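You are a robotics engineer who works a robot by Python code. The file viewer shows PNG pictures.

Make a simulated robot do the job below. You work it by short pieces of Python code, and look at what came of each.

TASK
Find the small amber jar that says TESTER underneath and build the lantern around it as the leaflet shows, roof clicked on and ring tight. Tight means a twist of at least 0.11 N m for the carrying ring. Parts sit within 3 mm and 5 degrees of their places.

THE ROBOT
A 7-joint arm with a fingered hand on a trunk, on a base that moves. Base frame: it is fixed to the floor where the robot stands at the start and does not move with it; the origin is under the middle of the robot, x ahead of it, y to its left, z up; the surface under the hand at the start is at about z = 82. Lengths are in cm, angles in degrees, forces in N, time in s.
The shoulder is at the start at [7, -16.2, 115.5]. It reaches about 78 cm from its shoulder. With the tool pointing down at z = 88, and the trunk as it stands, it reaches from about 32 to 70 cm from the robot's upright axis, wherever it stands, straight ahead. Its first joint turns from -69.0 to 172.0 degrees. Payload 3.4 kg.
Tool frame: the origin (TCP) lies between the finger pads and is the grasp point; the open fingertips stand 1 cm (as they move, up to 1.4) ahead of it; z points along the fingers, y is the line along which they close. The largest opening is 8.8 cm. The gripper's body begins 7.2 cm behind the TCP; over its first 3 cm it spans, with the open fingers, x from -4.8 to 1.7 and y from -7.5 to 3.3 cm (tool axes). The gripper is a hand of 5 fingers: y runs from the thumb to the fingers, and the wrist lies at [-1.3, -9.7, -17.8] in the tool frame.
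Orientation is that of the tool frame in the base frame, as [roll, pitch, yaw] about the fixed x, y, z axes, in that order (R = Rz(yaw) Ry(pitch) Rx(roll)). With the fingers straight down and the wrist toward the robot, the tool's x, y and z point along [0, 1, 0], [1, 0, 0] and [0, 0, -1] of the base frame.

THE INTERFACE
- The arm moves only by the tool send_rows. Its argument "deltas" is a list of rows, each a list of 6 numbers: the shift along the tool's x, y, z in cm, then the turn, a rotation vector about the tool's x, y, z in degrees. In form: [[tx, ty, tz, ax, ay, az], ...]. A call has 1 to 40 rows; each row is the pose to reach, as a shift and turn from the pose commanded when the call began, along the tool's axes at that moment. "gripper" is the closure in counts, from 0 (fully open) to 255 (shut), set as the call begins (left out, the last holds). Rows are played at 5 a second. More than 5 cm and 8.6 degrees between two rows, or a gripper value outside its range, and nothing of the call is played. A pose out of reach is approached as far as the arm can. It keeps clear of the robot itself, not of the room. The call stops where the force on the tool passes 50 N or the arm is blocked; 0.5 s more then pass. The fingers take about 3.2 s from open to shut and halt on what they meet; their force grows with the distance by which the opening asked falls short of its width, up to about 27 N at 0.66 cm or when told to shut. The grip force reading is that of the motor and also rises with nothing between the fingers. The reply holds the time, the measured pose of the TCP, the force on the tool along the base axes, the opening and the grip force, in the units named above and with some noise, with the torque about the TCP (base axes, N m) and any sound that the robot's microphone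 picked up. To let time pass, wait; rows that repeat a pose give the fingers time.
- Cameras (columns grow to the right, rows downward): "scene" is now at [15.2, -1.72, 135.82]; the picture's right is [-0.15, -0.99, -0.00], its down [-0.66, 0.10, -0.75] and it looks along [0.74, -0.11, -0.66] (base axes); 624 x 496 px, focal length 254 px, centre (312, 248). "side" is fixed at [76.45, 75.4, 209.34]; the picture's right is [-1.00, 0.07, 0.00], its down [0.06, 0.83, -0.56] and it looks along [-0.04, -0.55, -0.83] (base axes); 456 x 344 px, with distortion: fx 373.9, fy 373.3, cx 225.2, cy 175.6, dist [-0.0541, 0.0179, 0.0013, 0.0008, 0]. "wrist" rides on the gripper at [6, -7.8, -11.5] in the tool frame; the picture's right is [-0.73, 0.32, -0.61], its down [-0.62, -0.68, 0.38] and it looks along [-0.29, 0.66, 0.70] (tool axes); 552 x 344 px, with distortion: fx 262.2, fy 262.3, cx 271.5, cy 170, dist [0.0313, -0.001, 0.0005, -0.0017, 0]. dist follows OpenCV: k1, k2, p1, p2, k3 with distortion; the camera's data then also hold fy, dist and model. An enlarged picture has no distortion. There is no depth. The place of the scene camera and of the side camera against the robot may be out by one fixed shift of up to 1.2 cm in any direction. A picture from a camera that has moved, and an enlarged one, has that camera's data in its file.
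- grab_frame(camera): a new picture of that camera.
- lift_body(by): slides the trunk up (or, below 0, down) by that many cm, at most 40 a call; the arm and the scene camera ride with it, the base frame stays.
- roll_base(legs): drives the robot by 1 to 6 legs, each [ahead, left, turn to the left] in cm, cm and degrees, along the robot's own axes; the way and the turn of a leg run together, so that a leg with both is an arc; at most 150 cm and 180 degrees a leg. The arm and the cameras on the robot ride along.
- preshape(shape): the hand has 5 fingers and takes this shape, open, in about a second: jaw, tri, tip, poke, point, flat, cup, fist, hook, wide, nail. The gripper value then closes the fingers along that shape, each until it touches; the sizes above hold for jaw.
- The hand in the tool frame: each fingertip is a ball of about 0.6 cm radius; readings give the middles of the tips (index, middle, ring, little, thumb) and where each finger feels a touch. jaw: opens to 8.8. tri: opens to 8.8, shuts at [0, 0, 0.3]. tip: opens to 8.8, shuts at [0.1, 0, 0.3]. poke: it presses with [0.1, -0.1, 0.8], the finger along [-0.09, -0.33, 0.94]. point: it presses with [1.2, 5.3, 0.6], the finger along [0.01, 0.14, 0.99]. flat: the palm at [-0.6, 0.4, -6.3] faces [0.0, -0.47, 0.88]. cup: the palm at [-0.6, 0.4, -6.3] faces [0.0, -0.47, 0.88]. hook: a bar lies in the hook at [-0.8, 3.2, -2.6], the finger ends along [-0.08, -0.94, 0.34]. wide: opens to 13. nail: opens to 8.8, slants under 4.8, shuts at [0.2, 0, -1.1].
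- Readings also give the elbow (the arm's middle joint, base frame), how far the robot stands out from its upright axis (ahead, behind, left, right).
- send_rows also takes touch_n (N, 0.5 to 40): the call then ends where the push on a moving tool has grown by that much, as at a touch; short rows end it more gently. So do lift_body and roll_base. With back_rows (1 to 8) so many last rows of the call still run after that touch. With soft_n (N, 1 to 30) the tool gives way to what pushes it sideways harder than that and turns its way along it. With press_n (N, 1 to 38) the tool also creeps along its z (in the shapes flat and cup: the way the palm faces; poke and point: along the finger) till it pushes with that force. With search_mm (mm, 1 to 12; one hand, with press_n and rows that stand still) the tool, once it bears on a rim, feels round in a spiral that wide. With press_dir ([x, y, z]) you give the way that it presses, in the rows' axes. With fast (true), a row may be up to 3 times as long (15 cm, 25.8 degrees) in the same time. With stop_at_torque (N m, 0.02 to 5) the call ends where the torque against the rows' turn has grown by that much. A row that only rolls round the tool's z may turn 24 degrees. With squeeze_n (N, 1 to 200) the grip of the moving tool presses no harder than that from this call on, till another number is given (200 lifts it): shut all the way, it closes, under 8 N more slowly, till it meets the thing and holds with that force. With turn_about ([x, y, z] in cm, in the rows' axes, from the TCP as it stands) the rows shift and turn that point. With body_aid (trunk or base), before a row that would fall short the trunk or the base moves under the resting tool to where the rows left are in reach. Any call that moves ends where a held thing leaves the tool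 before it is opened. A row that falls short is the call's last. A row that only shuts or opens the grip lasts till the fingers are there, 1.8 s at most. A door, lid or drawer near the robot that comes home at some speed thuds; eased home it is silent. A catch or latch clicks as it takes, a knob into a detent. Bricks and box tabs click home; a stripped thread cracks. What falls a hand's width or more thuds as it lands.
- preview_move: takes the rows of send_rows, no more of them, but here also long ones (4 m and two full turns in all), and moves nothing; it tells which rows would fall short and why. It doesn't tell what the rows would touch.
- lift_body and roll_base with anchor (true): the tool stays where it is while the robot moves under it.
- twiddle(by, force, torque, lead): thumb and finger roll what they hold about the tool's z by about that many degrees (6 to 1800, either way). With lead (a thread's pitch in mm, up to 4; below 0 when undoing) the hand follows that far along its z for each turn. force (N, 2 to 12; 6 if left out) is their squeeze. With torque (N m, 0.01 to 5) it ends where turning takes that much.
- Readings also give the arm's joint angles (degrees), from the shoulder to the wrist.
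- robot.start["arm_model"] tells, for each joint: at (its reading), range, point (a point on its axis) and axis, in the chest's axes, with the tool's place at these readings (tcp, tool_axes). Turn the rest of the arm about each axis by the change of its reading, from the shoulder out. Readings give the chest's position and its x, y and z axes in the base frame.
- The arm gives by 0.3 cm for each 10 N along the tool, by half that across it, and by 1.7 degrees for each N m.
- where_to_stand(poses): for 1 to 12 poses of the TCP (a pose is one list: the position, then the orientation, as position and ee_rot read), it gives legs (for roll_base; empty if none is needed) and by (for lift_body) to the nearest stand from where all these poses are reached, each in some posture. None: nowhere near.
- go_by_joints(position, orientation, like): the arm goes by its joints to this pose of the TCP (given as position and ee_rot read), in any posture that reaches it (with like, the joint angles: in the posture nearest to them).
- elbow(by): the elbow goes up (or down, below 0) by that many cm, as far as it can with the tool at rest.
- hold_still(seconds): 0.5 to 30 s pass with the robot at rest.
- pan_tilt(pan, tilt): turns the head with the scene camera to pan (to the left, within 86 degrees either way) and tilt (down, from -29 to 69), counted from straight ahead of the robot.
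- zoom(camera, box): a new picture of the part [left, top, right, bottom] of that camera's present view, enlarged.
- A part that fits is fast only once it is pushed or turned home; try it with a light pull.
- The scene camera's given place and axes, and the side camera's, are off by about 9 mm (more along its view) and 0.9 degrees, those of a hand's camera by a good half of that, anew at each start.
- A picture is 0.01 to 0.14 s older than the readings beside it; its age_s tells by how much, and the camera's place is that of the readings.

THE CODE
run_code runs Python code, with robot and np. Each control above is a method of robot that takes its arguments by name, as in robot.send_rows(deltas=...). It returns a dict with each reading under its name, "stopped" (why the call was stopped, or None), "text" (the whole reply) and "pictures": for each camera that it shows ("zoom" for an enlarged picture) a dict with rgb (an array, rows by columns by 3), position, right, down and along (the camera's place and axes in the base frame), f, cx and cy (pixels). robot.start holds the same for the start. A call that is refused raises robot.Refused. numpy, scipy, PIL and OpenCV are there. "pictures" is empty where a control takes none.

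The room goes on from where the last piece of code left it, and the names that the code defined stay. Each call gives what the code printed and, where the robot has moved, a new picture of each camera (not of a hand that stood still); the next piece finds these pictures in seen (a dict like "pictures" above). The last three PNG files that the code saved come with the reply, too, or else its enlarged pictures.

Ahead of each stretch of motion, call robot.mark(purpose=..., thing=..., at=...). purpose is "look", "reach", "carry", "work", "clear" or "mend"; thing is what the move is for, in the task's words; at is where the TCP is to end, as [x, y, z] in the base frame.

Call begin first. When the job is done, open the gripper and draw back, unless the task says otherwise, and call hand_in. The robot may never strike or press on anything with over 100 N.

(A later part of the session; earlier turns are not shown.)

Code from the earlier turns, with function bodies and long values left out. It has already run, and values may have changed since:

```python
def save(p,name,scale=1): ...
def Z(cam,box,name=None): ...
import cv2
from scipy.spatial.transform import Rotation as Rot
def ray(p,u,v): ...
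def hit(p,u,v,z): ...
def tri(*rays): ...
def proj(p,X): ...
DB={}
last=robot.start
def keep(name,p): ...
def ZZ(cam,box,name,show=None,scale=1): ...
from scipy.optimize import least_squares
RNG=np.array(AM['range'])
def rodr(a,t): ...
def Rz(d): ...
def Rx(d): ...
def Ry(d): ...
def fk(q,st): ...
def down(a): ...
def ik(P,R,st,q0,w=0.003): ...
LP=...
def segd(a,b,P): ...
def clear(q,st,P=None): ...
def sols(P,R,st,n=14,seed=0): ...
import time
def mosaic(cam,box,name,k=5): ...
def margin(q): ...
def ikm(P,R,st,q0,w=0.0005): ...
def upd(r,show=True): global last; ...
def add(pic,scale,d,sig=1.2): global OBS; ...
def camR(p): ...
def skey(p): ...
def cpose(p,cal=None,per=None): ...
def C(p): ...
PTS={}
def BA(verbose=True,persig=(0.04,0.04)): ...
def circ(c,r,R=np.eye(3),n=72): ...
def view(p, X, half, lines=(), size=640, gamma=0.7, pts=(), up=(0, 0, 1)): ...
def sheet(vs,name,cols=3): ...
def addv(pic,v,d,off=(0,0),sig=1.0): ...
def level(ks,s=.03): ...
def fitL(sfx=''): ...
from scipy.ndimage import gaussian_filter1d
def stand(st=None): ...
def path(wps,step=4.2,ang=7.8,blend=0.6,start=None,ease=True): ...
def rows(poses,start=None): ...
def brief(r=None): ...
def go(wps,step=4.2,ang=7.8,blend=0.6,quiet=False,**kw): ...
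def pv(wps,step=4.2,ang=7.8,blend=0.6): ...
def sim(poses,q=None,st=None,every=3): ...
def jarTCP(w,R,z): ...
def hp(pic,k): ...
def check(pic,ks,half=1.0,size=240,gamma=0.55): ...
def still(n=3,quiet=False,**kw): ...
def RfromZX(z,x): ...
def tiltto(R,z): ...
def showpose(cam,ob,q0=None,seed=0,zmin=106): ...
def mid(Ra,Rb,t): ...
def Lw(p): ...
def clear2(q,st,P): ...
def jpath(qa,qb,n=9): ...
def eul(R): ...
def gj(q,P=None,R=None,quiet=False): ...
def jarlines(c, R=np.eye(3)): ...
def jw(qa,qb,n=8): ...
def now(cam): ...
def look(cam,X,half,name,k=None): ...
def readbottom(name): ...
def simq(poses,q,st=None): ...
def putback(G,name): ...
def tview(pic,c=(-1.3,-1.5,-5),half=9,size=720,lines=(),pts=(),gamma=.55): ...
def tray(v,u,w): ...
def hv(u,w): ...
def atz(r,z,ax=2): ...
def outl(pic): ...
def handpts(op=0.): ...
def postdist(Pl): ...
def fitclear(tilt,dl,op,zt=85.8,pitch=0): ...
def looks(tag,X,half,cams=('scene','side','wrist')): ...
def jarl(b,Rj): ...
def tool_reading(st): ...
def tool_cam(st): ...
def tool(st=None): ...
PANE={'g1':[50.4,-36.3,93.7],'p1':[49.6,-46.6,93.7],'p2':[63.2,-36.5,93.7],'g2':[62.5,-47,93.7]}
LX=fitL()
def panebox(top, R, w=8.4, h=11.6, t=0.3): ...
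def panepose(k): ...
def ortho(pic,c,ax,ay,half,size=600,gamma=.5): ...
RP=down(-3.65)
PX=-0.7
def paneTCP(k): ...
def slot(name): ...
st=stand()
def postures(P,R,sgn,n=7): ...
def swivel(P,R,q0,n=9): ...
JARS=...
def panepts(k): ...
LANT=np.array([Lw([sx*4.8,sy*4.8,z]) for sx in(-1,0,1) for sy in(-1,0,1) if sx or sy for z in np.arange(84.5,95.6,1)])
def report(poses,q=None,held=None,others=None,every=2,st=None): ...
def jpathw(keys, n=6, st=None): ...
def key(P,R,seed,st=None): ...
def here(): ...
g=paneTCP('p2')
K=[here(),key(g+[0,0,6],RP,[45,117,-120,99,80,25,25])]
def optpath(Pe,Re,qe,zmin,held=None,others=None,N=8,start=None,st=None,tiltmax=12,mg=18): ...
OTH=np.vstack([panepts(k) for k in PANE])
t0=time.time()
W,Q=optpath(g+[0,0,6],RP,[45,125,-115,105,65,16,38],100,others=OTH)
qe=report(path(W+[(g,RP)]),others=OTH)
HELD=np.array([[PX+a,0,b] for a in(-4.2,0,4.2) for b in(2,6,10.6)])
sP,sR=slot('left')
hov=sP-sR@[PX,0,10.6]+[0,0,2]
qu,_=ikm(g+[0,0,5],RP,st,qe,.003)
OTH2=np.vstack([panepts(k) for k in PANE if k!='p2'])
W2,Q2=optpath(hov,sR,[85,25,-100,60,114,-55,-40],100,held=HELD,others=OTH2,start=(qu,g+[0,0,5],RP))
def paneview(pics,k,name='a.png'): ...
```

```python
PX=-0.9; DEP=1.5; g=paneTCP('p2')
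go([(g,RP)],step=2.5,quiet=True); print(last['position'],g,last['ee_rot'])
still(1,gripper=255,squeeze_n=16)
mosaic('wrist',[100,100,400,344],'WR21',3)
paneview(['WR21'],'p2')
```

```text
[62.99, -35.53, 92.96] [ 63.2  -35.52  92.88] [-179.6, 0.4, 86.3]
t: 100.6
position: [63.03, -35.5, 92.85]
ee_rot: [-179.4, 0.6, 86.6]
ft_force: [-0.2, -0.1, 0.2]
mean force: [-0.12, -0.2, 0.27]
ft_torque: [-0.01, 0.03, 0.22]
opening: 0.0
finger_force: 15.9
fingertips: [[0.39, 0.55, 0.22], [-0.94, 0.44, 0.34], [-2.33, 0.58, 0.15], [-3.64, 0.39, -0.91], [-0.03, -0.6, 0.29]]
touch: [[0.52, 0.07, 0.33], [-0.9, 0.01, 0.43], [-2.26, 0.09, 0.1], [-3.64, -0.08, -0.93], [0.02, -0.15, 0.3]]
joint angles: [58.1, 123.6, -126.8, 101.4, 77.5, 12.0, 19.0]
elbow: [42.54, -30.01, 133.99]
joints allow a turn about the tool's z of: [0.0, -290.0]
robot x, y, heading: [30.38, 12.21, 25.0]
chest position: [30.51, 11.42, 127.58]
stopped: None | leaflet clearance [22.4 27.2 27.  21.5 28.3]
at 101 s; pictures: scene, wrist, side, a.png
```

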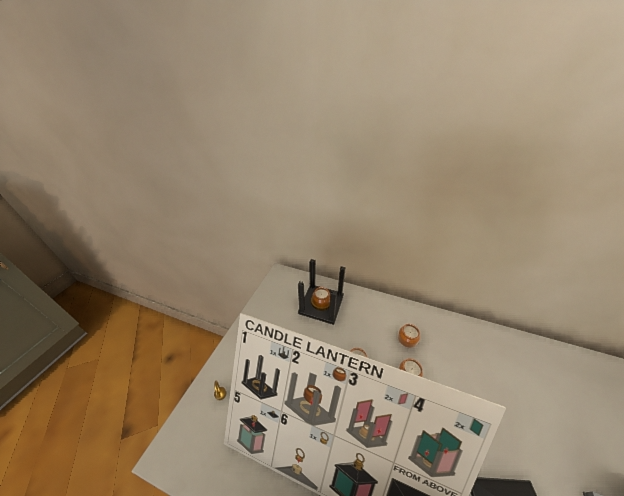

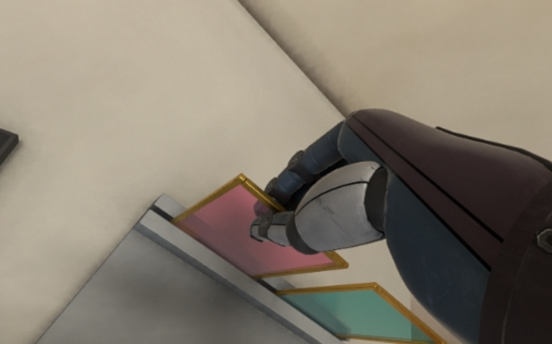

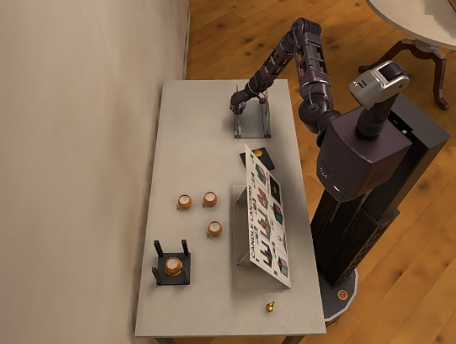

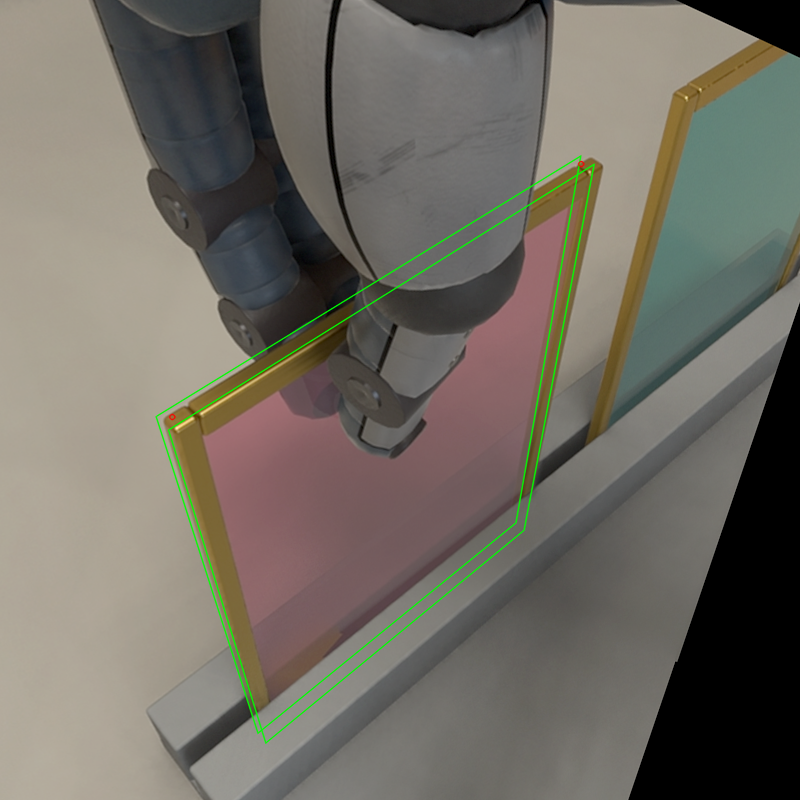

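```python
G=tool()
robot.mark(purpose='carry',thing='pink pane',at=(sP-sR@[PX,0,-DEP]).tolist())
go([(G[0]+[0,0,4],G[1])],step=1.2)
mosaic('wrist',[100,100,400,344],'WR22',3); look('side',G[0],9,'SD22')
c,y=panepose('p2'); c=c+[0,0,4]
sheet([view(p,c-[0,0,4],7,panebox(c,Rz(y),8.44,11.8),800,.7) for p in ['WR22','SD22']],'a.png')
```

```text
t: 102.0
position: [63.24, -35.42, 97.0]
ee_rot: [-179.6, 0.4, 86.1]
ft_force: [-0.1, -0.5, -0.3]
ft_torque: [0.0, -0.02, -0.02]
opening: 0.0
finger_force: 16.1
fingertips: [[0.34, 0.68, 0.27], [-0.89, 0.44, 0.28], [-2.17, 0.16, -0.11], [-3.5, 0.13, -1.03], [0.1, -0.41, 0.29]]
touch: [[0.45, 0.36, 0.25], [-0.8, 0.15, 0.27], [-2.11, -0.33, -0.09], -, [-0.02, -0.08, 0.3]]
joint angles: [46.4, 127.1, -117.7, 105.6, 73.2, 13.8, 27.5]
elbow: [43.04, -28.98, 138.29]
joints allow a turn about the tool's z of: [0.0, -300.0]
robot x, y, heading: [30.38, 12.22, 25.0]
chest position: [30.52, 11.43, 127.58]
stopped: None | leaflet clearance [22.4 27.8 27.  21.9 28.2]
at 102 s; pictures: scene, wrist, side, a.png
```

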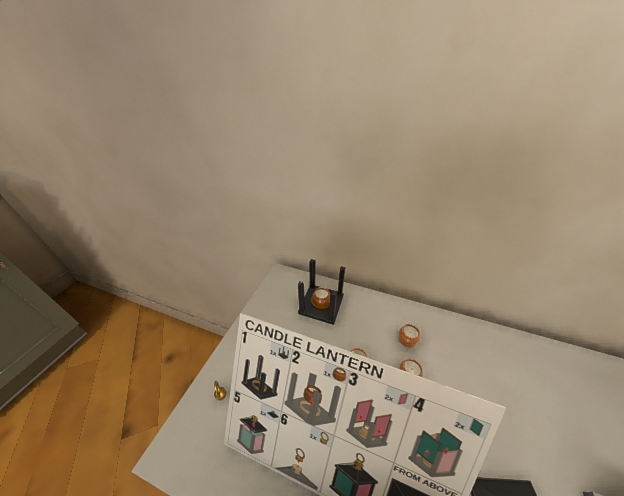

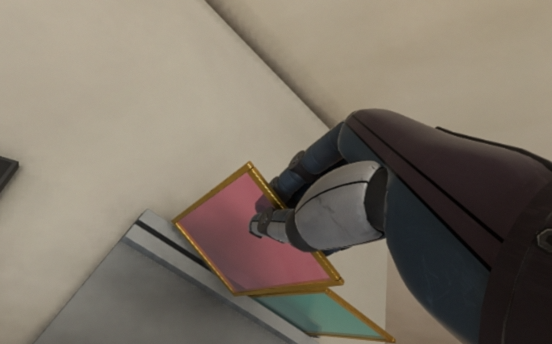

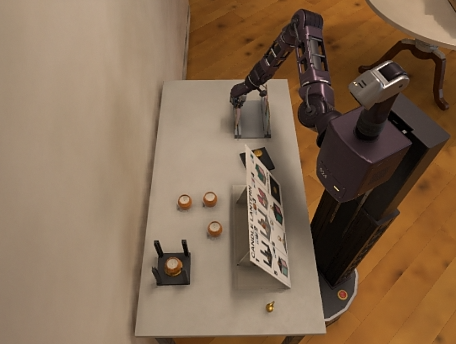

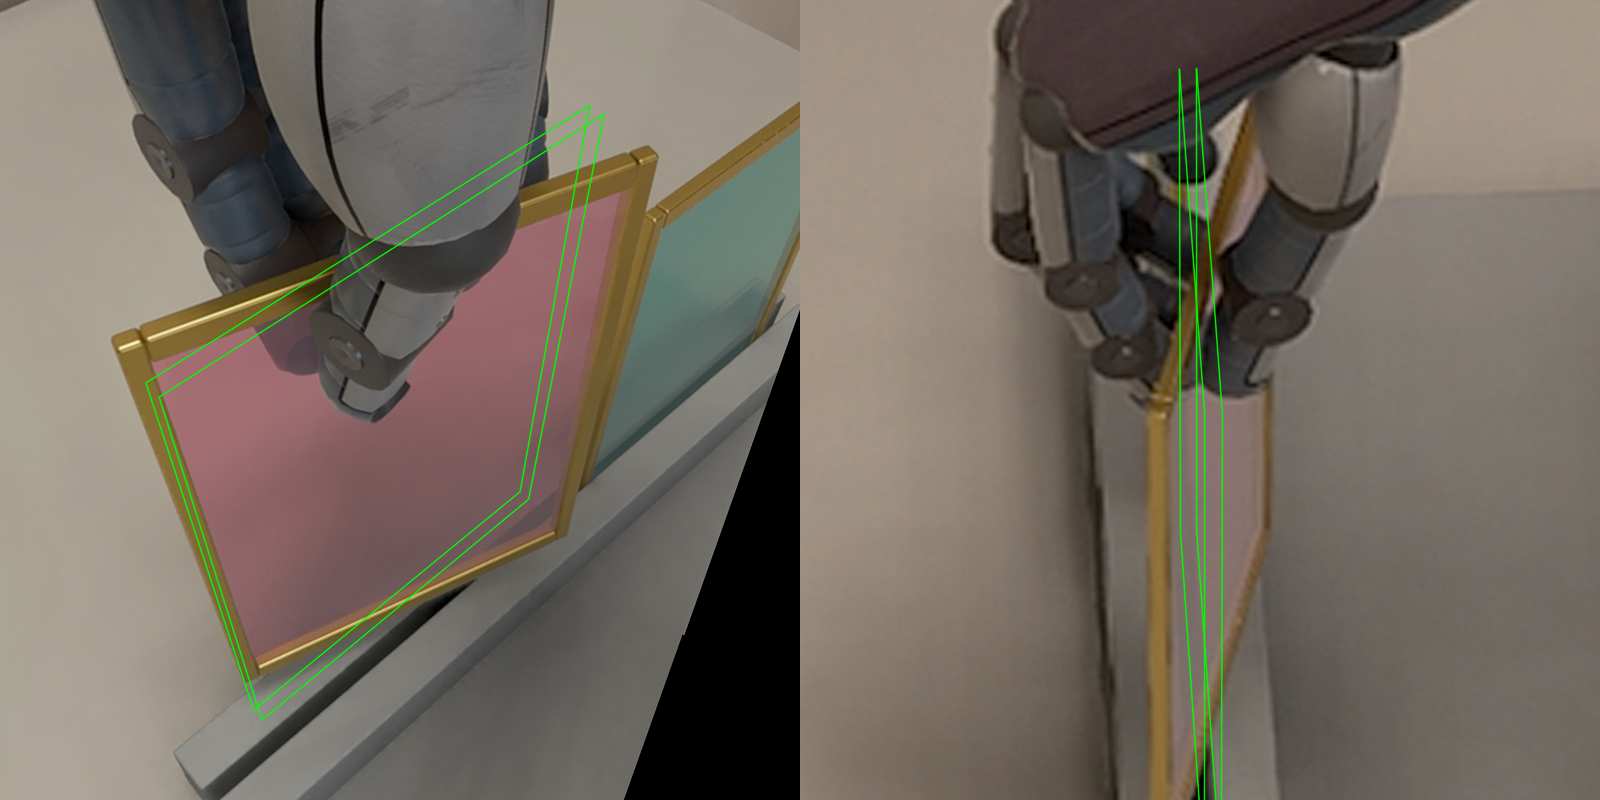

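```python
from scipy.ndimage import map_coordinates, gaussian_filter
SG8=np.array([[a,b,c] for a in(-1,1) for b in(-1,1) for c in(-1,1)],float)
E12=[(i,j) for i in range(8) for j in range(i) if np.abs(SG8[i]-SG8[j]).sum()==2]
RB_=0.04
def box(c,h): return np.array(c,float)+SG8*(np.array(h,float)-RB_)
def pj(cam,X):
    o,R,f,c=cam; Y=(X-o)@R; return Y[:,:2]/Y[:,2:]*f+c,np.linalg.norm(Y,axis=1)
def camof(pic):
    p=DB[pic]; o,R=cpose(p); return (o,R,p['f'],np.array([p['cx'],p['cy']]))
def silh(cam,boxes,T,shape,sp=.2):
    t,R=T; mask=np.zeros(shape[:2],np.uint8); out=[]
    for B in boxes:
        uv,_=pj(cam,t+B@R.T)
        if ((t+B@R.T-cam[0])@cam[1][:,2]).min()<1: continue
        h=cv2.convexHull(uv.astype(np.float32),returnPoints=False).ravel()
        cv2.fillConvexPoly(mask,np.round(uv[h]*16).astype(np.int32),1,8,4)
        for a,b in zip(h,np.roll(h,-1)):
            L=np.linalg.norm(B[a]-B[b]); n=max(int(L/sp),1)+(2 if L<1.2 else 0); d=uv[b]-uv[a]; nn=np.array([d[1],-d[0]])/(np.linalg.norm(d)+1e-9)
            if nn@(uv[a]-uv.mean(0))<0: nn=-nn
            for s in (np.arange(n)+.5)/n: out.append(np.r_[B[a]*(1-s)+B[b]*s,nn])
    A=np.array(out); X,N=A[:,:3],A[:,3:]; uv,D=pj(cam,t+X@R.T)
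    ok=(uv>12).all(1)&(uv[:,0]<shape[1]-12)&(uv[:,1]<shape[0]-12); X,N,uv,D=X[ok],N[ok],uv[ok],D[ok]
    ok=np.ones(len(X),bool)
    for s in(2,5,8):
        q=np.round(uv+N*s).astype(int); ok&=mask[q[:,1],q[:,0]]==0
    return X[ok],N[ok],uv[ok],RB_*cam[2]/D[ok]
def feat(pic,kind):
    p=DB[pic]
    if kind not in p:
        I=gaussian_filter(p['rgb'].astype(np.float32),(.7,.7,0))
        p[kind]=(I[...,1]-I[...,2])/(I.sum(2)+15)*4 if kind=='gold' else -I.mean(2)/80
    return p[kind]
def edges(pic,cam,boxes,T,kind,rng,sp=.2):
    F=feat(pic,kind); X,N,uv,off=silh(cam,boxes,T,F.shape,sp)
    s=np.arange(-rng-2,rng+2.01,.25); Q=uv[:,None]+N[:,None]*(s[None,:,None]+off[:,None,None])
    V=map_coordinates(F,[Q[...,1],Q[...,0]],order=1,mode='nearest'); G=V[:,:-8]-V[:,8:]; ss=s[4:-4]
    G=gaussian_filter1d(G,2,axis=1); G[:,:4]=-9;G[:,-4:]=-9
    j=(G*(1-.25*(ss/(rng+1))**2)).argmax(1); i=np.arange(len(j))
    vin=V[i,np.clip(j-4,0,None)]; vout=V[i,np.clip(j+12,0,len(s)-1)]
    ok=(j>4)&(j<len(ss)-5)&((vin>.5)&(vout<.45)&(vin-vout>.22) if kind=='gold' else (vin>-.8)&(vin-vout>.3))
    return X[ok],N[ok],(uv+N*ss[j][:,None])[ok]
PW,PH,PT_=8.44,11.8,.3
def paneB(d=None):
    w,h,t=(PW,PH,PT_) if d is None else d
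    return [box([0,0,-h/2],[w/2,t/2,h/2])]      # pane frame: origin at the middle of the bottom edge, axes like the tool's
def dT(T,x): return T[0]+x[:3],Rot.from_rotvec(np.radians(x[3:6])).as_matrix()@T[1]
def fitobj(pics,T,boxes,kind,rngs=(.35,.2,.12,.08),dims=False,verbose=True,prior=(1,6)):
    for rg in rngs:
        E=[]
        for p in pics:
            cam=camof(p); D=np.linalg.norm(T[0]-cam[0]); E.append((cam,)+edges(p,cam,boxes,T,kind,max(rg*cam[2]/D,2)))
        def f(x):
            t,R=dT(T,x); sc_=np.array([1+x[6]/PW,1+x[8]/.22,1+x[7]/PH]) if dims else 1
            return np.concatenate([((pj(cam,t+(X*sc_)@R.T)[0]-U)*N).sum(1) for cam,X,N,U in E]+[x[:3]/prior[0],x[3:6]/prior[1]])
        s=least_squares(f,np.zeros(9 if dims else 6),loss='cauchy',f_scale=.7+rg*6); T=dT(T,s.x)
    if verbose:
        i=0
        for p,e in zip(pics,E): r=s.fun[i:i+len(e[1])]; i+=len(e[1]); print(' ',p,len(r),'med',np.median(r).round(2) if len(r) else 0,'mad',np.median(np.abs(r)).round(2) if len(r) else 0,end=';')
        print(' sd',(np.sqrt(np.diag(np.linalg.pinv(s.jac.T@s.jac)))).round(3),s.x[6:])
    return T
def wire(boxes,T): return [np.array([T[0]+T[1]@(B[k]+SG8[k]*RB_) for k in e]) for B in boxes for e in E12]
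def inhand(T,st=None):
    P,R=tool(st); return R.T@(T[0]-P),R.T@T[1]
def showT(T,n=''): print(n,T[0].round(3),Rot.from_matrix(T[1]).as_euler('xyz',degrees=True).round(2))
P,R=tool()
T=(P+R@(Rz(15)@[PX,0,10.3]+[0,.1,0]),R@Rz(15))
T=fitobj(['WR22','SD22'],T,paneB(),'gold',(.6,.4,.2,.12,.08)); fitobj(['WR22','SD22'],T,paneB(),'gold',(.15,),True)
IH=inhand(T); showT(IH)
sheet([view(p,T[0]+[0,0,7],7,wire(paneB(),T),800,.7) for p in ['WR22','SD22']],'a.png')
```

```text
WR22 147 med -0.11 mad 0.13;  SD22 104 med -0.24 mad 0.49; sd [0.01 0.01 0.01 0.05 0.04 0.08] []
  WR22 149 med 0.01 mad 0.12;  SD22 104 med -0.02 mad 0.2; sd [0.01 0.01 0.04 0.06 0.07 0.08 0.02 0.04 0.02] [0.02 0.12 0.02]
 [-1.01 -0.23 10.33] [-0.09 -0.55 16.06]
at 102 s; pictures: a.png
```

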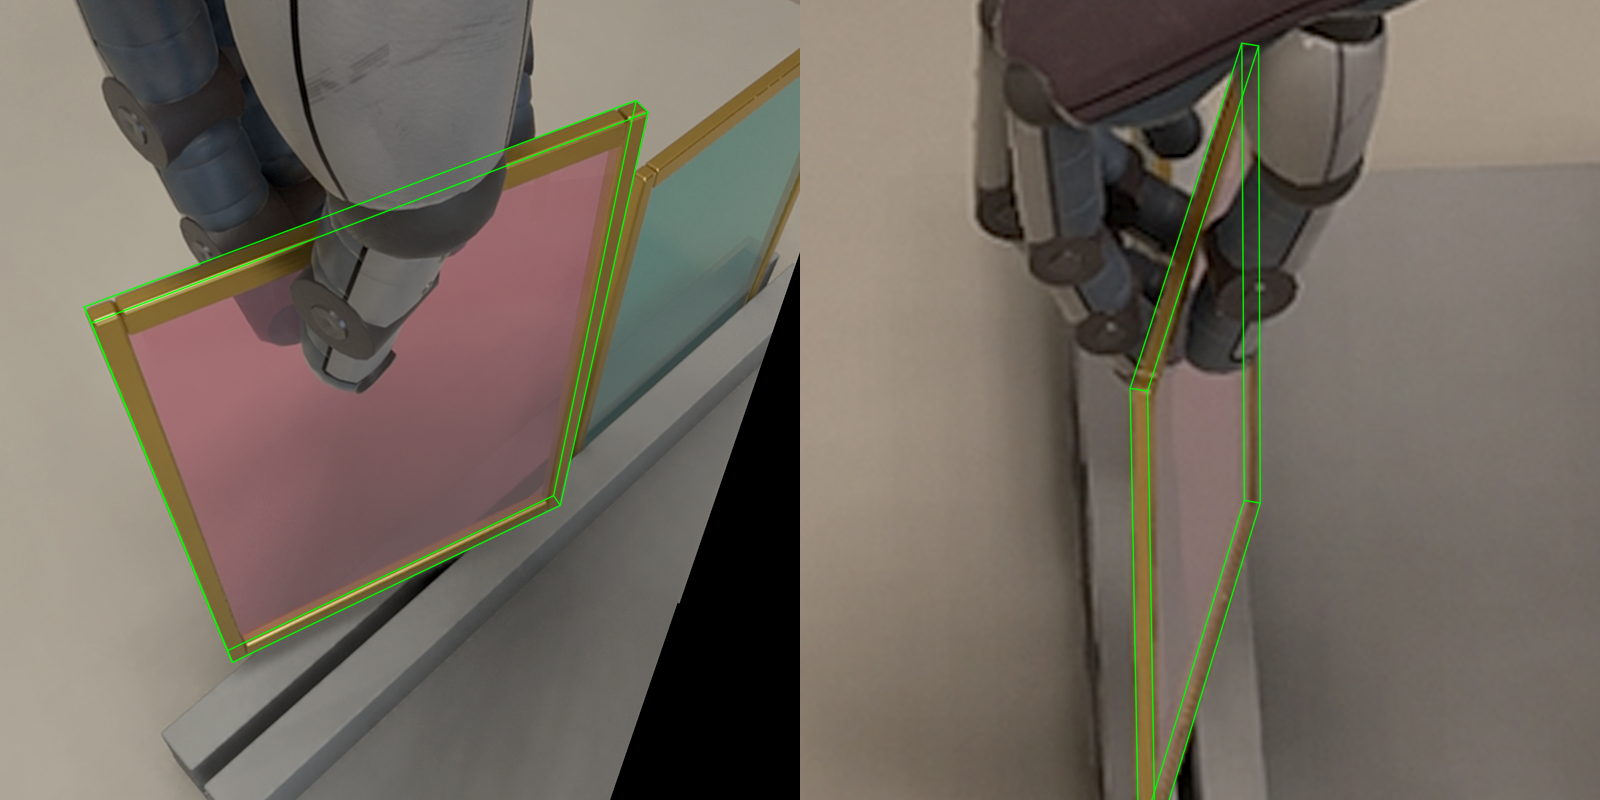

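```python
PW,PH=8.46,11.88
def lantB(c=4.78,H=11.9,pl=5.66):
    B=[]
    for sx in(-1,1):
        for sy in(-1,1):
            B.append(box([sx*c,sy*c,-H/2],[.5,.5,H/2]))
            for o in(-.355,.355):
                B.append(box([sx*(c-.75),sy*c+o,-H/2],[.25,.145,H/2])); B.append(box([sx*c+o,sy*(c-.75),-H/2],[.145,.25,H/2]))
    return B
LB=lantB()
TL=(np.array([LX[0],LX[1],LX[6]]),Rz(LX[2]))
for pics in (['SC1','SD0','WR1'],['SC1','SD0'],['WR16'],['WR19'],['SC19','SD19']):
    showT(fitobj(pics,TL,LB,'dark',(.2,.12,.08)))
for c in (4.76,4.78,4.8): print(c); fitobj(['SC1','SD0'],TL,lantB(c),'dark',(.2,.12,.08))
T=fitobj(['WR22','SD22'],T,paneB(),'gold',(.15,.08)); IH=inhand(T); showT(IH)
def slotT(name,h=0):
    c,a={'left':([0,4.78],90),'right':([0,-4.78],90),'far':([4.78,0],0),'near':([-4.78,0],0)}[name]
    return TL[0]+TL[1]@[c[0],c[1],h],TL[1]@down(a)
def toolfor(Tp,IH):
    R=Tp[1]@IH[1].T; return Tp[0]-R@IH[0],R
def heldpts(IH): return np.array([IH[0]+IH[1]@[a,0,-b] for a in(-4.2,0,4.2) for b in(0,4,8)])
hv_=toolfor(slotT('right',1.8),IH)
W2,Q2=optpath(*hv_,[85,35,-90,65,114,-55,-40],101,held=heldpts(IH),others=OTH2)
report(path(W2+[toolfor(slotT('right',-11.9),IH)]),held=heldpts(IH),others=OTH2); pv(W2+[toolfor(slotT('right',-11.9),IH)]);
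```

```text
SC1 379 med 0.23 mad 0.25;  SD0 381 med -0.01 mad 0.28;  WR1 438 med 0.08 mad 0.52; sd [0.01 0.   0.01 0.04 0.05 0.03] []
 [91.42 27.25 95.41] [ 0.15 -0.19 -2.48]
  SC1 378 med 0.25 mad 0.25;  SD0 393 med 0.08 mad 0.31; sd [0.01 0.01 0.01 0.05 0.05 0.03] []
 [91.43 27.26 95.41] [ 0.16 -0.19 -2.44]
  WR16 192 med 0.21 mad 0.24; sd [0.01 0.01 0.01 0.07 0.06 0.04] []
 [91.4  27.26 95.44] [ 0.09  0.08 -2.44]
  WR19 302 med 0.37 mad 0.38; sd [0.01 0.01 0.01 0.05 0.05 0.04] []
 [91.42 27.29 95.51] [-0.03  0.13 -2.43]
  SC19 334 med 0.23 mad 0.23;  SD19 173 med -0.04 mad 0.22; sd [0.01 0.01 0.02 0.05 0.08 0.04] []
 [91.45 27.22 95.39] [ 0.04  0.04 -2.51]
4.76
  SC1 378 med 0.06 mad 0.7;  SD0 379 med -0.03 mad 0.53; sd [0.01 0.01 0.01 0.06 0.06 0.04] []
4.78
  SC1 378 med 0.25 mad 0.25;  SD0 393 med 0.08 mad 0.31; sd [0.01 0.01 0.01 0.05 0.05 0.03] []
4.8
  SC1 381 med 0.26 mad 0.27;  SD0 425 med 0.19 mad 0.25; sd [0.01 0.01 0.01 0.05 0.05 0.03] []
  WR22 148 med 0.04 mad 0.14;  SD22 104 med -0.02 mad 0.25; sd [0.01 0.01 0.01 0.04 0.04 0.07] []
 [-1.03 -0.2  10.42] [-0.24 -0.57 16.02]
cost 55.9 end [ 90.  38. -95.  61. 126. -67. -64.] err 0.02 maxtilt 5.0
 0 [ 64.7 -34.1  97.8] [  47  127 -115  108   75   11   25] e0.0 m19 leaf 20.7 lant 52.2 oth 4.7 | held leaf 27.0 lant 57.6 jars 32.4 oth 4.0
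 2 [ 70.4 -28.8 100.5] [  52  128 -105  114   74    1   20] e0.0 m19 leaf 16.1 lant 50.3 oth 12.4 | held leaf 23.1 lant 50.6 jars 25.8 oth 11.8
 4 [ 75.6 -22.3 101. ] [ 44 120 -91 115  75  -1  19] e0.0 m27 leaf 11.7 lant 42.7 oth 20.3 | held leaf 20.2 lant 42.9 jars 18.7 oth 20.9
 6 [ 80.1 -15.3 101. ] [  7 115 -58 112  66   6  31] e0.0 m31 leaf 8.7 lant 34.9 oth 27.7 | held leaf 19.3 lant 35.1 jars 12.1 oth 30.2
 8 [ 83.9  -7.8 101.3] [-28 123 -28 107  58  16  43] e0.0 m24 leaf 8.7 lant 27.1 oth 33.7 | held leaf 20.6 lant 27.5 jars 7.3 oth 39.4
10 [ 86.9  -0.1 102.2] [-45 134 -12  98  47  25  56] e0.0 m12 leaf 11.9 lant 19.6 oth 39.9 | held leaf 21.8 lant 20.1 jars 5.2 oth 48.3
12 [ 89.    7.9 103.7] [-53 143   1  87  31  34  71] e0.0 m4 leaf 15.8 lant 12.4 oth 40.2 | held leaf 22.2 lant 12.9 jars 8.4 oth 54.6
14 [ 90.1  15.9 105.7] [-62 146  21  74   5  43  89] e0.0 m1 leaf 18.9 lant 7.6 oth 40.2 | held leaf 21.9 lant 5.8 jars 12.8 oth 60.5
16 [ 90.2  22.1 105.6] [-65 146  33  75 -10  44  94] e3.3 m1 leaf 18.5 lant 7.2 oth 40.2 | held leaf 21.6 lant 0.5 jars 15.0 oth 65.0
18 [90.2 22.5 97.7] [-65 146  25  84   1  32  81] e7.4 m1 leaf 14.2 lant 3.0 oth 40.2 | held leaf 24.7 lant 0.2 jars 12.6 oth 65.3
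20 [90.2 22.5 93.9] [-65 146  22  88   8  27  74] e9.7 m1 leaf 12.6 lant 2.1 oth 40.1 | held leaf 26.5 lant 0.0 jars 12.6 oth 65.3
21 rows: every row is in reach
fingertips at the last pose, as now bent (base frame): [[89.4, 23.1, 93.7], [90.7, 23.1, 93.7], [92.0, 23.1, 94.1], [93.3, 23.5, 95.0], [89.9, 22.1, 93.7]]
at 102 s; pictures: scene, wrist, side
```

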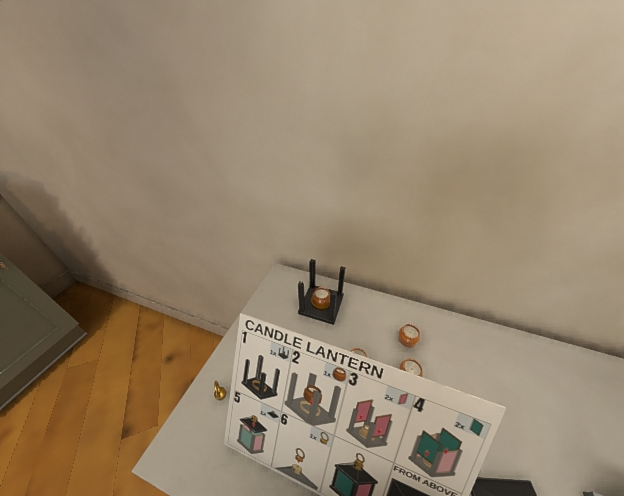

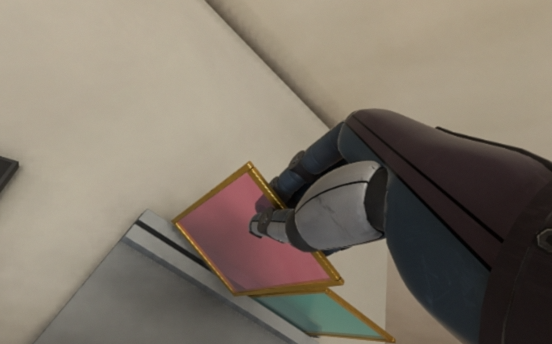

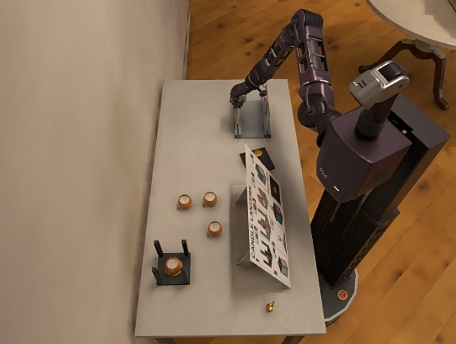

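```python
import inspect
def optpath(Pe,Re,qe,zmin,held=None,others=None,N=8,start=None,st=None,tiltmax=12,mg=18,j6=None):
    from scipy.sparse import lil_matrix
    q0,P0,R0=here() if start is None else start; st=stand() if st is None else st
    off=P0-fk(q0,st)[0]; Pe=np.array(Pe,float); j6=j6 or {}
    LPs=LP[(LP[:,2]>96)|(LP[:,1]<-3)]
    def node(q,i):
        P,R,pts=fk(q,st); P=P+off*(1-i/N); m=np.minimum(q-RNG[:,0],RNG[:,1]-q)
        out=[.25*np.maximum(mg-m,0),[.5*(q[5]-j6[i]) if i in j6 else 0]]
        if i==N: out+=[10*(P-Pe),300*Rot.from_matrix(R@Re.T).as_rotvec(),[2*max(6-clear2(q,st,LPs),0)]]
        else:
            hp_=0
            if held is not None:
                Hh=P+held@R.T; dd=lambda X:np.linalg.norm(Hh[:,None]-X[None],axis=2).min()
                hp_=max(7-dd(LPs),0)+max(4.5-dd(LANT),0)+max(5-dd(JARS),0)+(max(4-dd(others),0) if others is not None else 0)
                if i==N-1: hp_+=max(Pe[2]-P[2],0)
            out+=[[3*max(zmin-P[2],0),.5*max(np.degrees(np.arccos(np.clip(-R[2,2],-1,1)))-tiltmax,0),2*max(8-clear2(q,st,LPs),0),2*max(2-clear2(q,st,LANT),0),2*hp_,2*max(2-clear2(q,st,others),0) if others is not None else 0,max(pts[5][0]-95,0)]]
        return P,R,np.concatenate(out)
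    def f(x):
        Q=np.vstack([q0,x.reshape(N,7)]); out=[]; Pp,Rp=P0,R0
        for i in range(1,N+1):
            P,R,o=node(Q[i],i); out+=[o,.1*(Q[i]-Q[i-1]),.25*(P-Pp),8*Rot.from_matrix(R@Rp.T).as_rotvec()]; Pp,Rp=P,R
        return np.concatenate(out)
    x0=np.array([q0+(np.array(qe)-q0)*t for t in np.linspace(0,1,N+1)[1:]]).ravel()
    n=len(f(x0))//N; S=lil_matrix((n*N,7*N))
    for i in range(N): S[n*i:n*i+n,max(0,7*i-7):7*i+7]=1
    s=least_squares(f,x0,jac_sparsity=S,max_nfev=200)
    Q=s.x.reshape(N,7); W=[node(Q[i],i+1)[:2] for i in range(N-1)]+[(Pe,Re)]
    print('cost',round(s.cost,1),'end',Q[-1].round(),'err',np.linalg.norm(node(Q[-1],N)[0]-Pe).round(2),'maxtilt',max(np.degrees(np.arccos(np.clip(-w[1][2,2],-1,1))) for w in W).round())
    return W,Q
CS=4.795; LB=lantB(CS)
TL=(np.array([91.42,27.26,95.43]),Rz(-2.46))
def slotT(name,h=0):
    c,a={'left':([0,CS],90),'right':([0,-CS],90),'far':([CS,0],0),'near':([-CS,0],0)}[name]
    return TL[0]+TL[1]@[c[0],c[1],h],TL[1]@down(a)
hv_=toolfor(slotT('right',2.2),IH)
W2,Q2=optpath(*hv_,[85,35,-90,65,114,-55,-40],101,held=heldpts(IH),others=OTH2,j6={1:-5,2:-22,3:-33})
report(path(W2+[toolfor(slotT('right',-11.9),IH)]),held=heldpts(IH),others=OTH2); pv(W2+[toolfor(slotT('right',-11.9),IH)]);
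```

```text
cost 57.0 end [ 91.  37. -96.  61. 126. -67. -63.] err 0.02 maxtilt 3.0
 0 [ 64.6 -34.2  97.7] [  47  127 -115  107   75   11   25] e0.0 m19 leaf 20.7 lant 52.2 oth 4.6 | held leaf 27.0 lant 57.7 jars 32.5 oth 3.9
 2 [ 70.2 -29.2 100.4] [  50  127 -103  113   74   -1   22] e0.0 m19 leaf 16.1 lant 50.7 oth 11.9 | held leaf 23.4 lant 51.2 jars 26.4 oth 11.1
 4 [ 75.2 -23.1 101. ] [ 46 120 -90 114  89  -9   6] e0.0 m27 leaf 12.1 lant 43.5 oth 19.6 | held leaf 20.5 lant 44.1 jars 19.7 oth 19.5
 6 [ 79.6 -16.4 101.3] [ 50 110 -81 111  97 -22  -8] e0.0 m32 leaf 9.7 lant 36.1 oth 26.8 | held leaf 19.2 lant 36.8 jars 13.3 oth 28.3
 8 [ 83.4  -9.3 102.1] [ 54  98 -74 106 101 -35 -18] e0.0 m38 leaf 9.9 lant 28.8 oth 29.3 | held leaf 19.8 lant 29.5 jars 8.8 oth 37.2
10 [ 86.4  -2.  103.4] [ 59  84 -69  99 103 -48 -26] e0.0 m32 leaf 12.7 lant 21.8 oth 27.6 | held leaf 21.0 lant 22.3 jars 6.6 oth 46.1
12 [ 88.7   5.4 105.2] [ 67  70 -68  89 104 -60 -35] e0.0 m21 leaf 12.9 lant 15.3 oth 29.2 | held leaf 21.6 lant 15.3 jars 8.5 oth 52.4
14 [ 90.   13.  107.3] [ 77  56 -75  78 109 -66 -45] e0.0 m14 leaf 11.3 lant 10.6 oth 33.6 | held leaf 21.7 lant 8.6 jars 13.5 oth 58.4
16 [ 90.3  20.5 107.6] [ 84  42 -84  65 116 -69 -58] e0.0 m11 leaf 11.8 lant 7.7 oth 37.6 | held leaf 21.3 lant 2.5 jars 15.6 oth 63.9
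18 [ 90.3  22.5 101.6] [ 81  36 -90  57 121 -64 -67] e0.0 m16 leaf 10.3 lant 1.6 oth 37.8 | held leaf 22.9 lant 0.4 jars 13.4 oth 65.3
20 [90.3 22.5 95.2] [ 75  32 -92  50 124 -60 -75] e0.0 m20 leaf 7.9 lant -4.2 oth 37.3 | held leaf 25.9 lant 0.2 jars 12.6 oth 65.3
21 [90.3 22.5 94. ] [ 74  31 -93  47 125 -60 -77] e0.0 m21 leaf 7.4 lant -4.1 oth 37.3 | held leaf 26.6 lant 0.1 jars 12.6 oth 65.3
22 rows: every row is in reach
fingertips at the last pose, as now bent (base frame): [[89.4, 23.1, 93.7], [90.7, 23.1, 93.7], [92.1, 23.2, 94.1], [93.3, 23.5, 95.0], [89.9, 22.1, 93.7]]
at 102 s; pictures: scene, wrist, side
```

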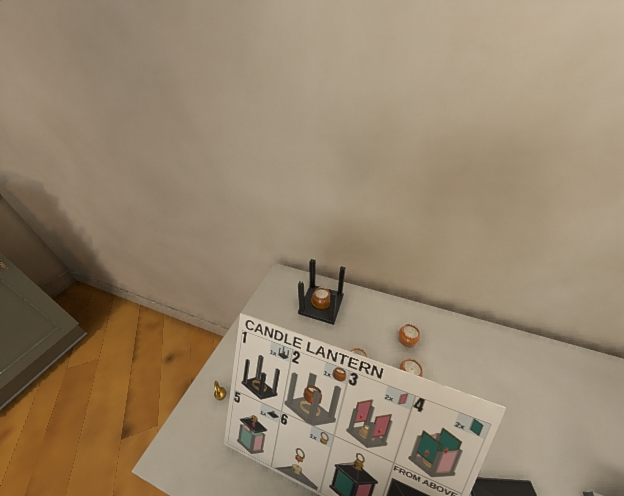

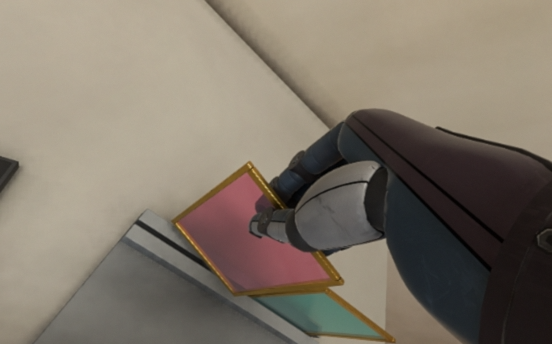

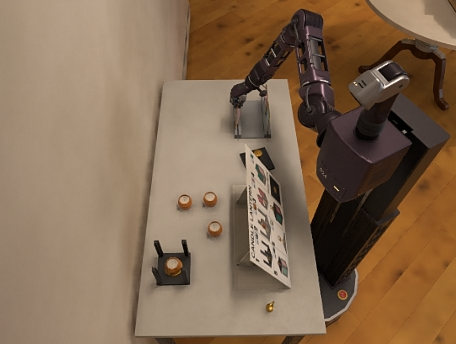

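```python
def tips_pv(d):
    r=robot.preview_move(deltas=[list(map(float,d))+[0.,0.,0.]])
    return np.array([v for k,v in r.items() if k.startswith('fingertips')][0],float)
def cmdpose():
    Ds=[[300,0,0],[-300,0,0],[0,300,0],[0,-300,0],[0,0,-300]]; F=[tips_pv(d).mean(0) for d in Ds]
    c=np.mean(F[:4],0); U,_,V=np.linalg.svd(np.c_[(F[0]-F[1])/600,(F[2]-F[3])/600,(c-F[4])/300]); R=U@V
    return c-R@np.mean(last['fingertips'],0),R
t0=time.time()
try:
    CM=cmdpose(); showT(CM,'cmd'); showT(tool(),'meas'); print(time.time()-t0)
except Exception as e: print(repr(e))
```

```text
Refused('300.0 is not a number from -150 to 150')
at 102 s; pictures: none, as the robot has not moved
```

```python
def cmdpose():
    Ds=[[149,0,0],[-149,0,0],[0,149,0],[0,-149,0],[0,0,-149]]; F=[tips_pv(d).mean(0) for d in Ds]
    c=np.mean(F[:4],0); U,_,V=np.linalg.svd(np.c_[(F[0]-F[1])/298,(F[2]-F[3])/298,(c-F[4])/149]); R=U@V
    return c-R@np.mean(last['fingertips'],0),R
t0=time.time()
try:
    CM=cmdpose(); showT(CM,'cmd'); showT(tool(),'meas'); showT(tool_cam(last),'cam'); print(time.time()-t0)
except Exception as e: print(repr(e))
```

```text
cmd [ 63.09 -35.45  96.97] [-179.77    0.38   86.31]
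meas [ 63.24 -35.42  97.  ] [-179.6    0.4   86.1]
cam [ 63.12 -35.41  96.95] [-179.57    0.43   86.25]
9.081089496612549
at 102 s; pictures: scene, wrist, side
```

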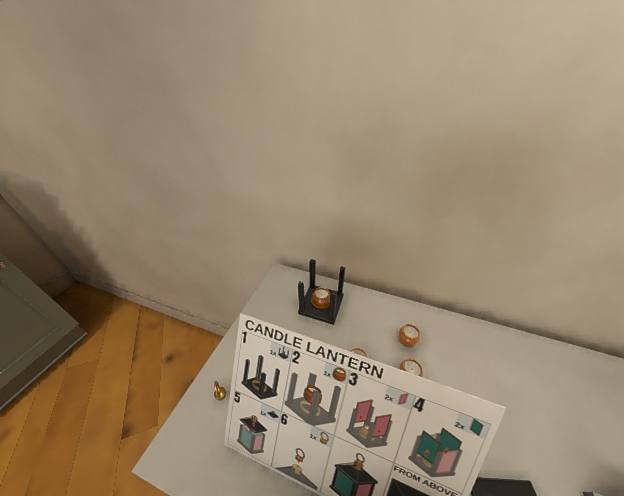

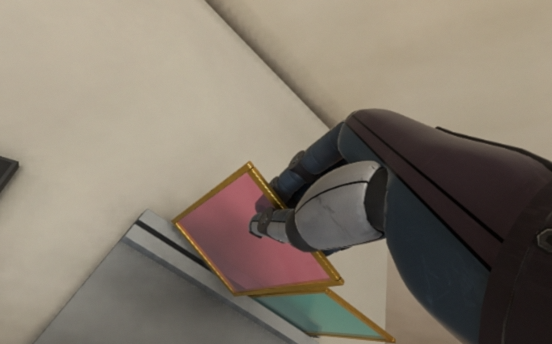

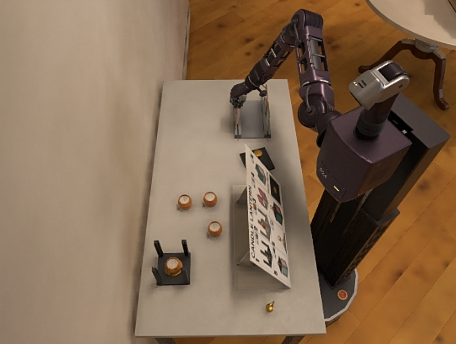

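```python
CMD={'t':last['t'],'T':CM}
def cmd():
    if CMD['t']!=last['t']: CMD.update(t=last['t'],T=cmdpose())
    return CMD['T']
def go(wps,step=4.2,ang=7.8,blend=0.6,quiet=False,ease=True,**kw):
    s=cmd(); ps=path(wps,step,ang,blend,s,ease); rw=rows(ps,s); assert len(rw)<=40,len(rw)
    r=upd(robot.send_rows(deltas=rw,**kw),False)
    if r['stopped'] is None and not({'press_n','soft_n','body_aid'}&set(kw)): CMD.update(t=last['t'],T=ps[-1])
    if not quiet: brief()
    return r
def inhand(T,st=None):
    P,R=tool_cam(last if st is None else st); return R.T@(T[0]-P),R.T@T[1]
def regcam(pic,boxes=None,verbose=True):
    # correct this picture's camera so that the lantern's posts match TL
    p=DB[pic]; p.pop('fix',None); boxes=LB if boxes is None else boxes
    cam0=camof(pic); x=np.zeros(6); pr=(.1,.12) if p['cam']=='wrist' else (.05,.05)
    mk=lambda x:(cam0[0]+x[:3],Rot.from_rotvec(np.radians(x[3:])).as_matrix()@cam0[1],cam0[2],cam0[3])
    for rg in(.22,.12,.08):
        cam=mk(x); D=np.linalg.norm(TL[0]-cam[0]); X,N,U=edges(pic,cam,boxes,TL,'dark',max(rg*cam[2]/D,2))
        G=feat(pic,'gold'); ok=np.ones(len(X),bool)
        for d in(-3,3): ok&=map_coordinates(G,[(U+N*d)[:,1],(U+N*d)[:,0]],order=1)<.45
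        X,N,U=X[ok],N[ok],U[ok]; Xw=TL[0]+X@TL[1].T
        s=least_squares(lambda x:np.r_[((pj(mk(x),Xw)[0]-U)*N).sum(1)-x[6] if 0 else ((pj(mk(x),Xw)[0]-U)*N).sum(1),x[:3]/pr[0]*2,x[3:]/pr[1]*2],x,loss='cauchy',f_scale=.7+rg*5); x=s.x
    p['fix']=mk(x)[:2]
    if verbose: print(' reg',pic,len(X),x.round(2),'mad',np.median(np.abs(s.fun[:-6])).round(2))
_cpose=cpose
def cpose(p,cal=None,per=None):
    if cal is None and 'fix' in p: return p['fix']
    return _cpose(p,cal,per)
def measure(tag,name,IH,show=True,cams=('SC','SD','WR')):
    P,R=cmd(); T=(P+R@IH[0],R@IH[1]); c=(T[0]+[0,0,6]+TL[0]-[0,0,6])/2
    looks(tag,c,12.5,('scene','side')); mosaic('wrist',[0,60,380,344],'WR'+tag,3)
    return remeasure(tag,name,T,show,cams)
def remeasure(tag,name,T,show=True,cams=('SC','SD','WR')):
    pics=[c+tag for c in cams]
    for p in pics: regcam(p)
    T=fitobj(pics,T,paneB(),'gold'); S=slotT(name); h=T[0][2]-S[0][2]
    for s in(-1,1):
        e=S[1].T@(T[0]+T[1]@[s*PW/2,0,min(h,0)]-S[0])-[s*PW/2,0,0]; print('corner',s,'along,across,depth',e.round(3).tolist())
    print('height',round(h,2),'rot',np.degrees(Rot.from_matrix(S[1].T@T[1]).as_rotvec()).round(2))
    showT(inhand(T),'inhand')
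    if show:
        sheet([view(p,S[0]+[0,0,max(h,0)/2],6.2,[(l,(0,255,0)) for l in wire(paneB(),T)],620,.55) for p in pics],'a.png')
    return T
IH=inhand(T); hv_=toolfor(slotT('right',1.8),IH); W2[-1]=hv_
robot.mark(purpose='carry',thing='pink pane',at=toolfor(slotT('right',-11.9),IH)[0].tolist())
go(W2,step=4)
T=measure('23','right',IH)
```

```text
t: 107.3
position: [90.37, 22.42, 107.59]
ee_rot: [179.9, -0.4, -166.4]
ft_force: [0.8, -0.9, -0.9]
ft_torque: [0.02, 0.02, -0.02]
opening: 0.0
finger_force: 15.7
fingertips: [[0.63, 0.6, 0.26], [-0.89, 0.44, 0.28], [-2.34, 0.23, -0.12], [-3.5, 0.13, -1.03], [-0.16, -0.59, 0.37]]
touch: [[0.77, 0.21, 0.28], [-0.92, 0.07, 0.33], [-2.19, -0.23, -0.07], -, [-0.14, -0.14, 0.29]]
joint angles: [82.3, 37.9, -78.7, 62.0, 112.9, -72.8, -59.3]
elbow: [74.37, -3.93, 124.39]
joints allow a turn about the tool's z of: [160.0, -10.0]
robot x, y, heading: [30.38, 12.21, 25.0]
chest position: [30.79, 11.7, 127.45]
stopped: None | leaflet clearance [11.2 14.3 22.1 21.5 24.2]
 reg SC23 307 [-0.11  0.03  0.1   0.01  0.   -0.01] mad 0.27
 reg SD23 381 [ 0.01  0.01  0.   -0.    0.02  0.01] mad 0.22
 reg WR23 435 [ 0.1  -0.12  0.01  0.19 -0.07 -0.01] mad 0.26
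  SC23 123 med 0.24 mad 0.46;  SD23 174 med 0.51 mad 0.51;  WR23 181 med 0.17 mad 0.28; sd [0.01 0.   0.01 0.03 0.04 0.04] []
corner -1 along,across,depth [0.038, 0.695, -1.72]
corner 1 along,across,depth [-0.018, -0.249, -1.93]
height 1.82 rot [-0.92  1.48 -6.4 ]
inhand [-1.11  0.01 10.33] [-1.17  0.92  9.62]
at 107 s; pictures: scene, wrist, side, a.png
```

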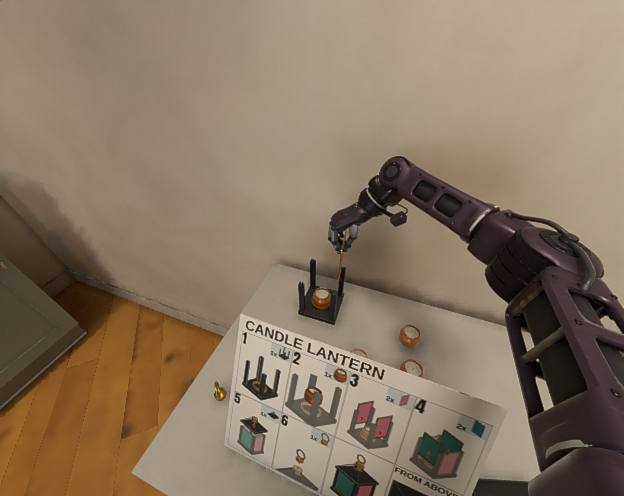

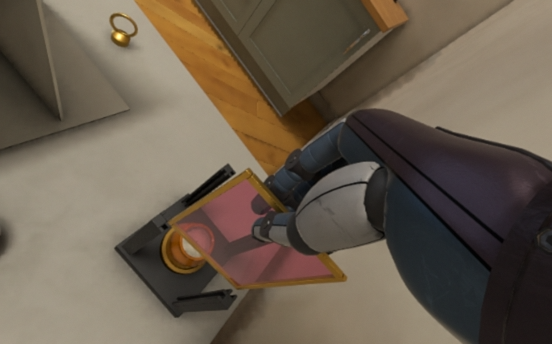

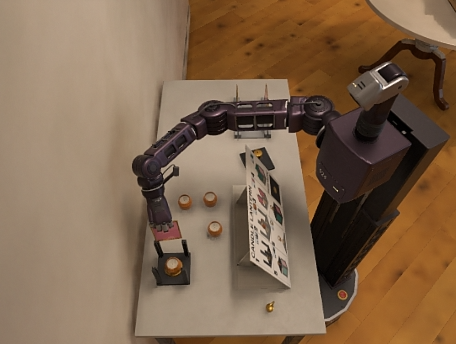

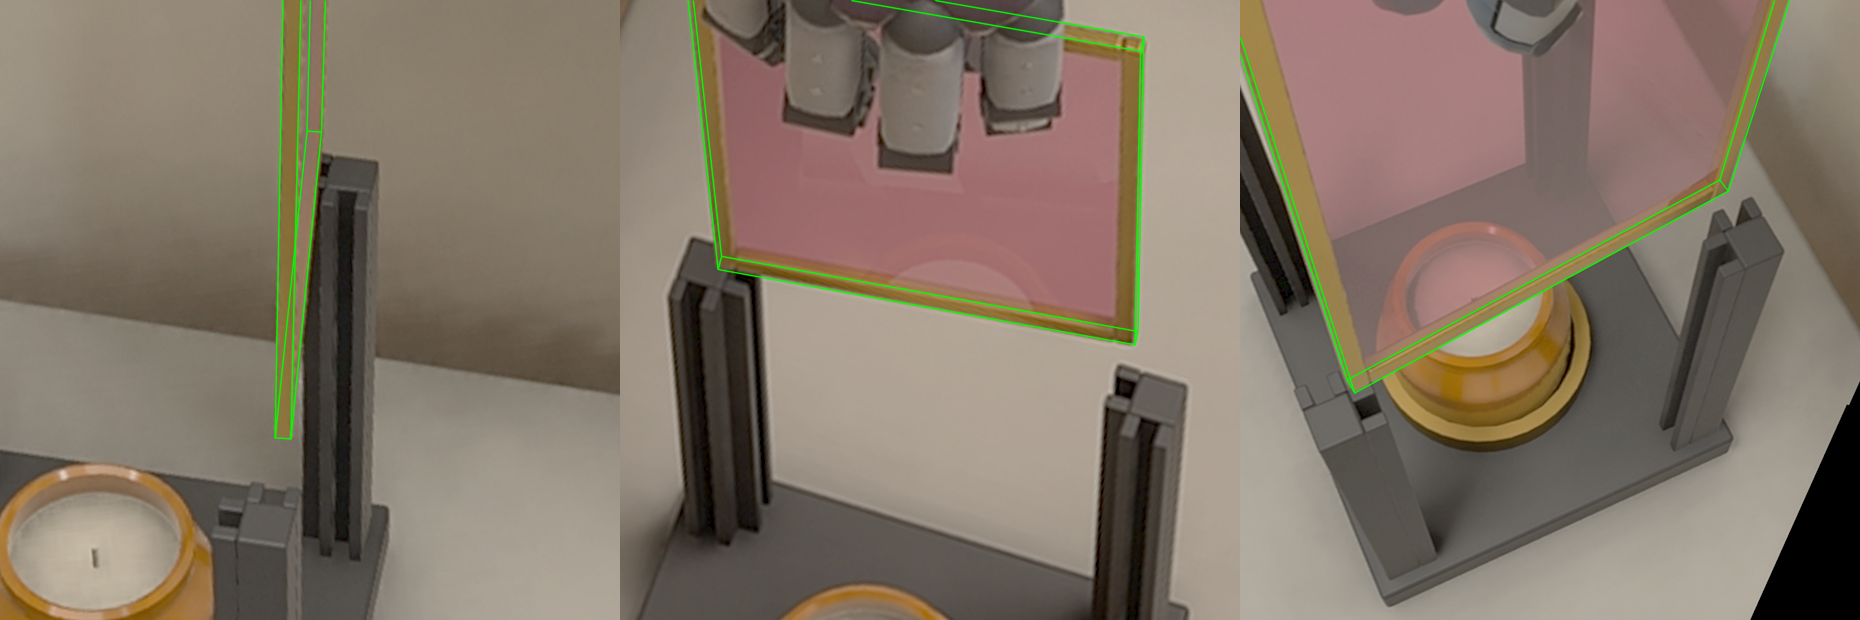

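```python
def rel(T):
    P,R=cmd(); return R.T@(T[0]-P),R.T@T[1]
IH=rel(T)
go([toolfor(slotT('right',0.4),IH)],step=.8,ang=3)
T=measure('24','right',IH)
```

```text
t: 108.4
position: [90.08, 22.36, 106.07]
ee_rot: [-178.8, 0.5, -172.4]
ft_force: [1.0, -1.3, -0.9]
ft_torque: [0.01, 0.03, 0.01]
opening: 0.0
finger_force: 16.3
fingertips: [[0.72, 0.67, 0.37], [-0.89, 0.44, 0.28], [-2.28, 0.11, -0.06], [-3.5, 0.13, -1.03], [-0.03, -0.6, 0.2]]
touch: [[0.72, 0.35, 0.35], [-0.81, -0.07, 0.27], [-2.14, -0.35, -0.07], -, [-0.08, -0.2, 0.25]]
joint angles: [81.0, 40.5, -80.1, 68.5, 108.7, -66.5, -50.8]
elbow: [73.97, -5.37, 124.2]
joints allow a turn about the tool's z of: [160.0, -20.0]
robot x, y, heading: [30.38, 12.21, 25.0]
chest position: [30.79, 11.71, 127.45]
stopped: None | leaflet clearance [10.8 13.7 21.5 19.4 23.4]
 reg SC24 285 [-0.14  0.01  0.13  0.01  0.   -0.01] mad 0.25
 reg SD24 349 [ 0.01  0.01  0.    0.    0.02 -0.01] mad 0.2
 reg WR24 337 [ 0.05 -0.19  0.    0.01  0.14  0.01] mad 0.15
  SC24 146 med 0.09 mad 0.51;  SD24 154 med 0.24 mad 0.47;  WR24 167 med 0.1 mad 0.33; sd [0.01 0.01 0.01 0.04 0.04 0.04] []
corner -1 along,across,depth [-0.178, -0.203, -0.506]
corner 1 along,across,depth [-0.182, 0.021, -0.344]
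height 0.43 rot [-0.1  -1.1   1.51]
inhand [-1.18 -0.15 10.4 ] [-1.13 -0.34 11.6 ]
at 108 s; pictures: scene, wrist, side, a.png
```

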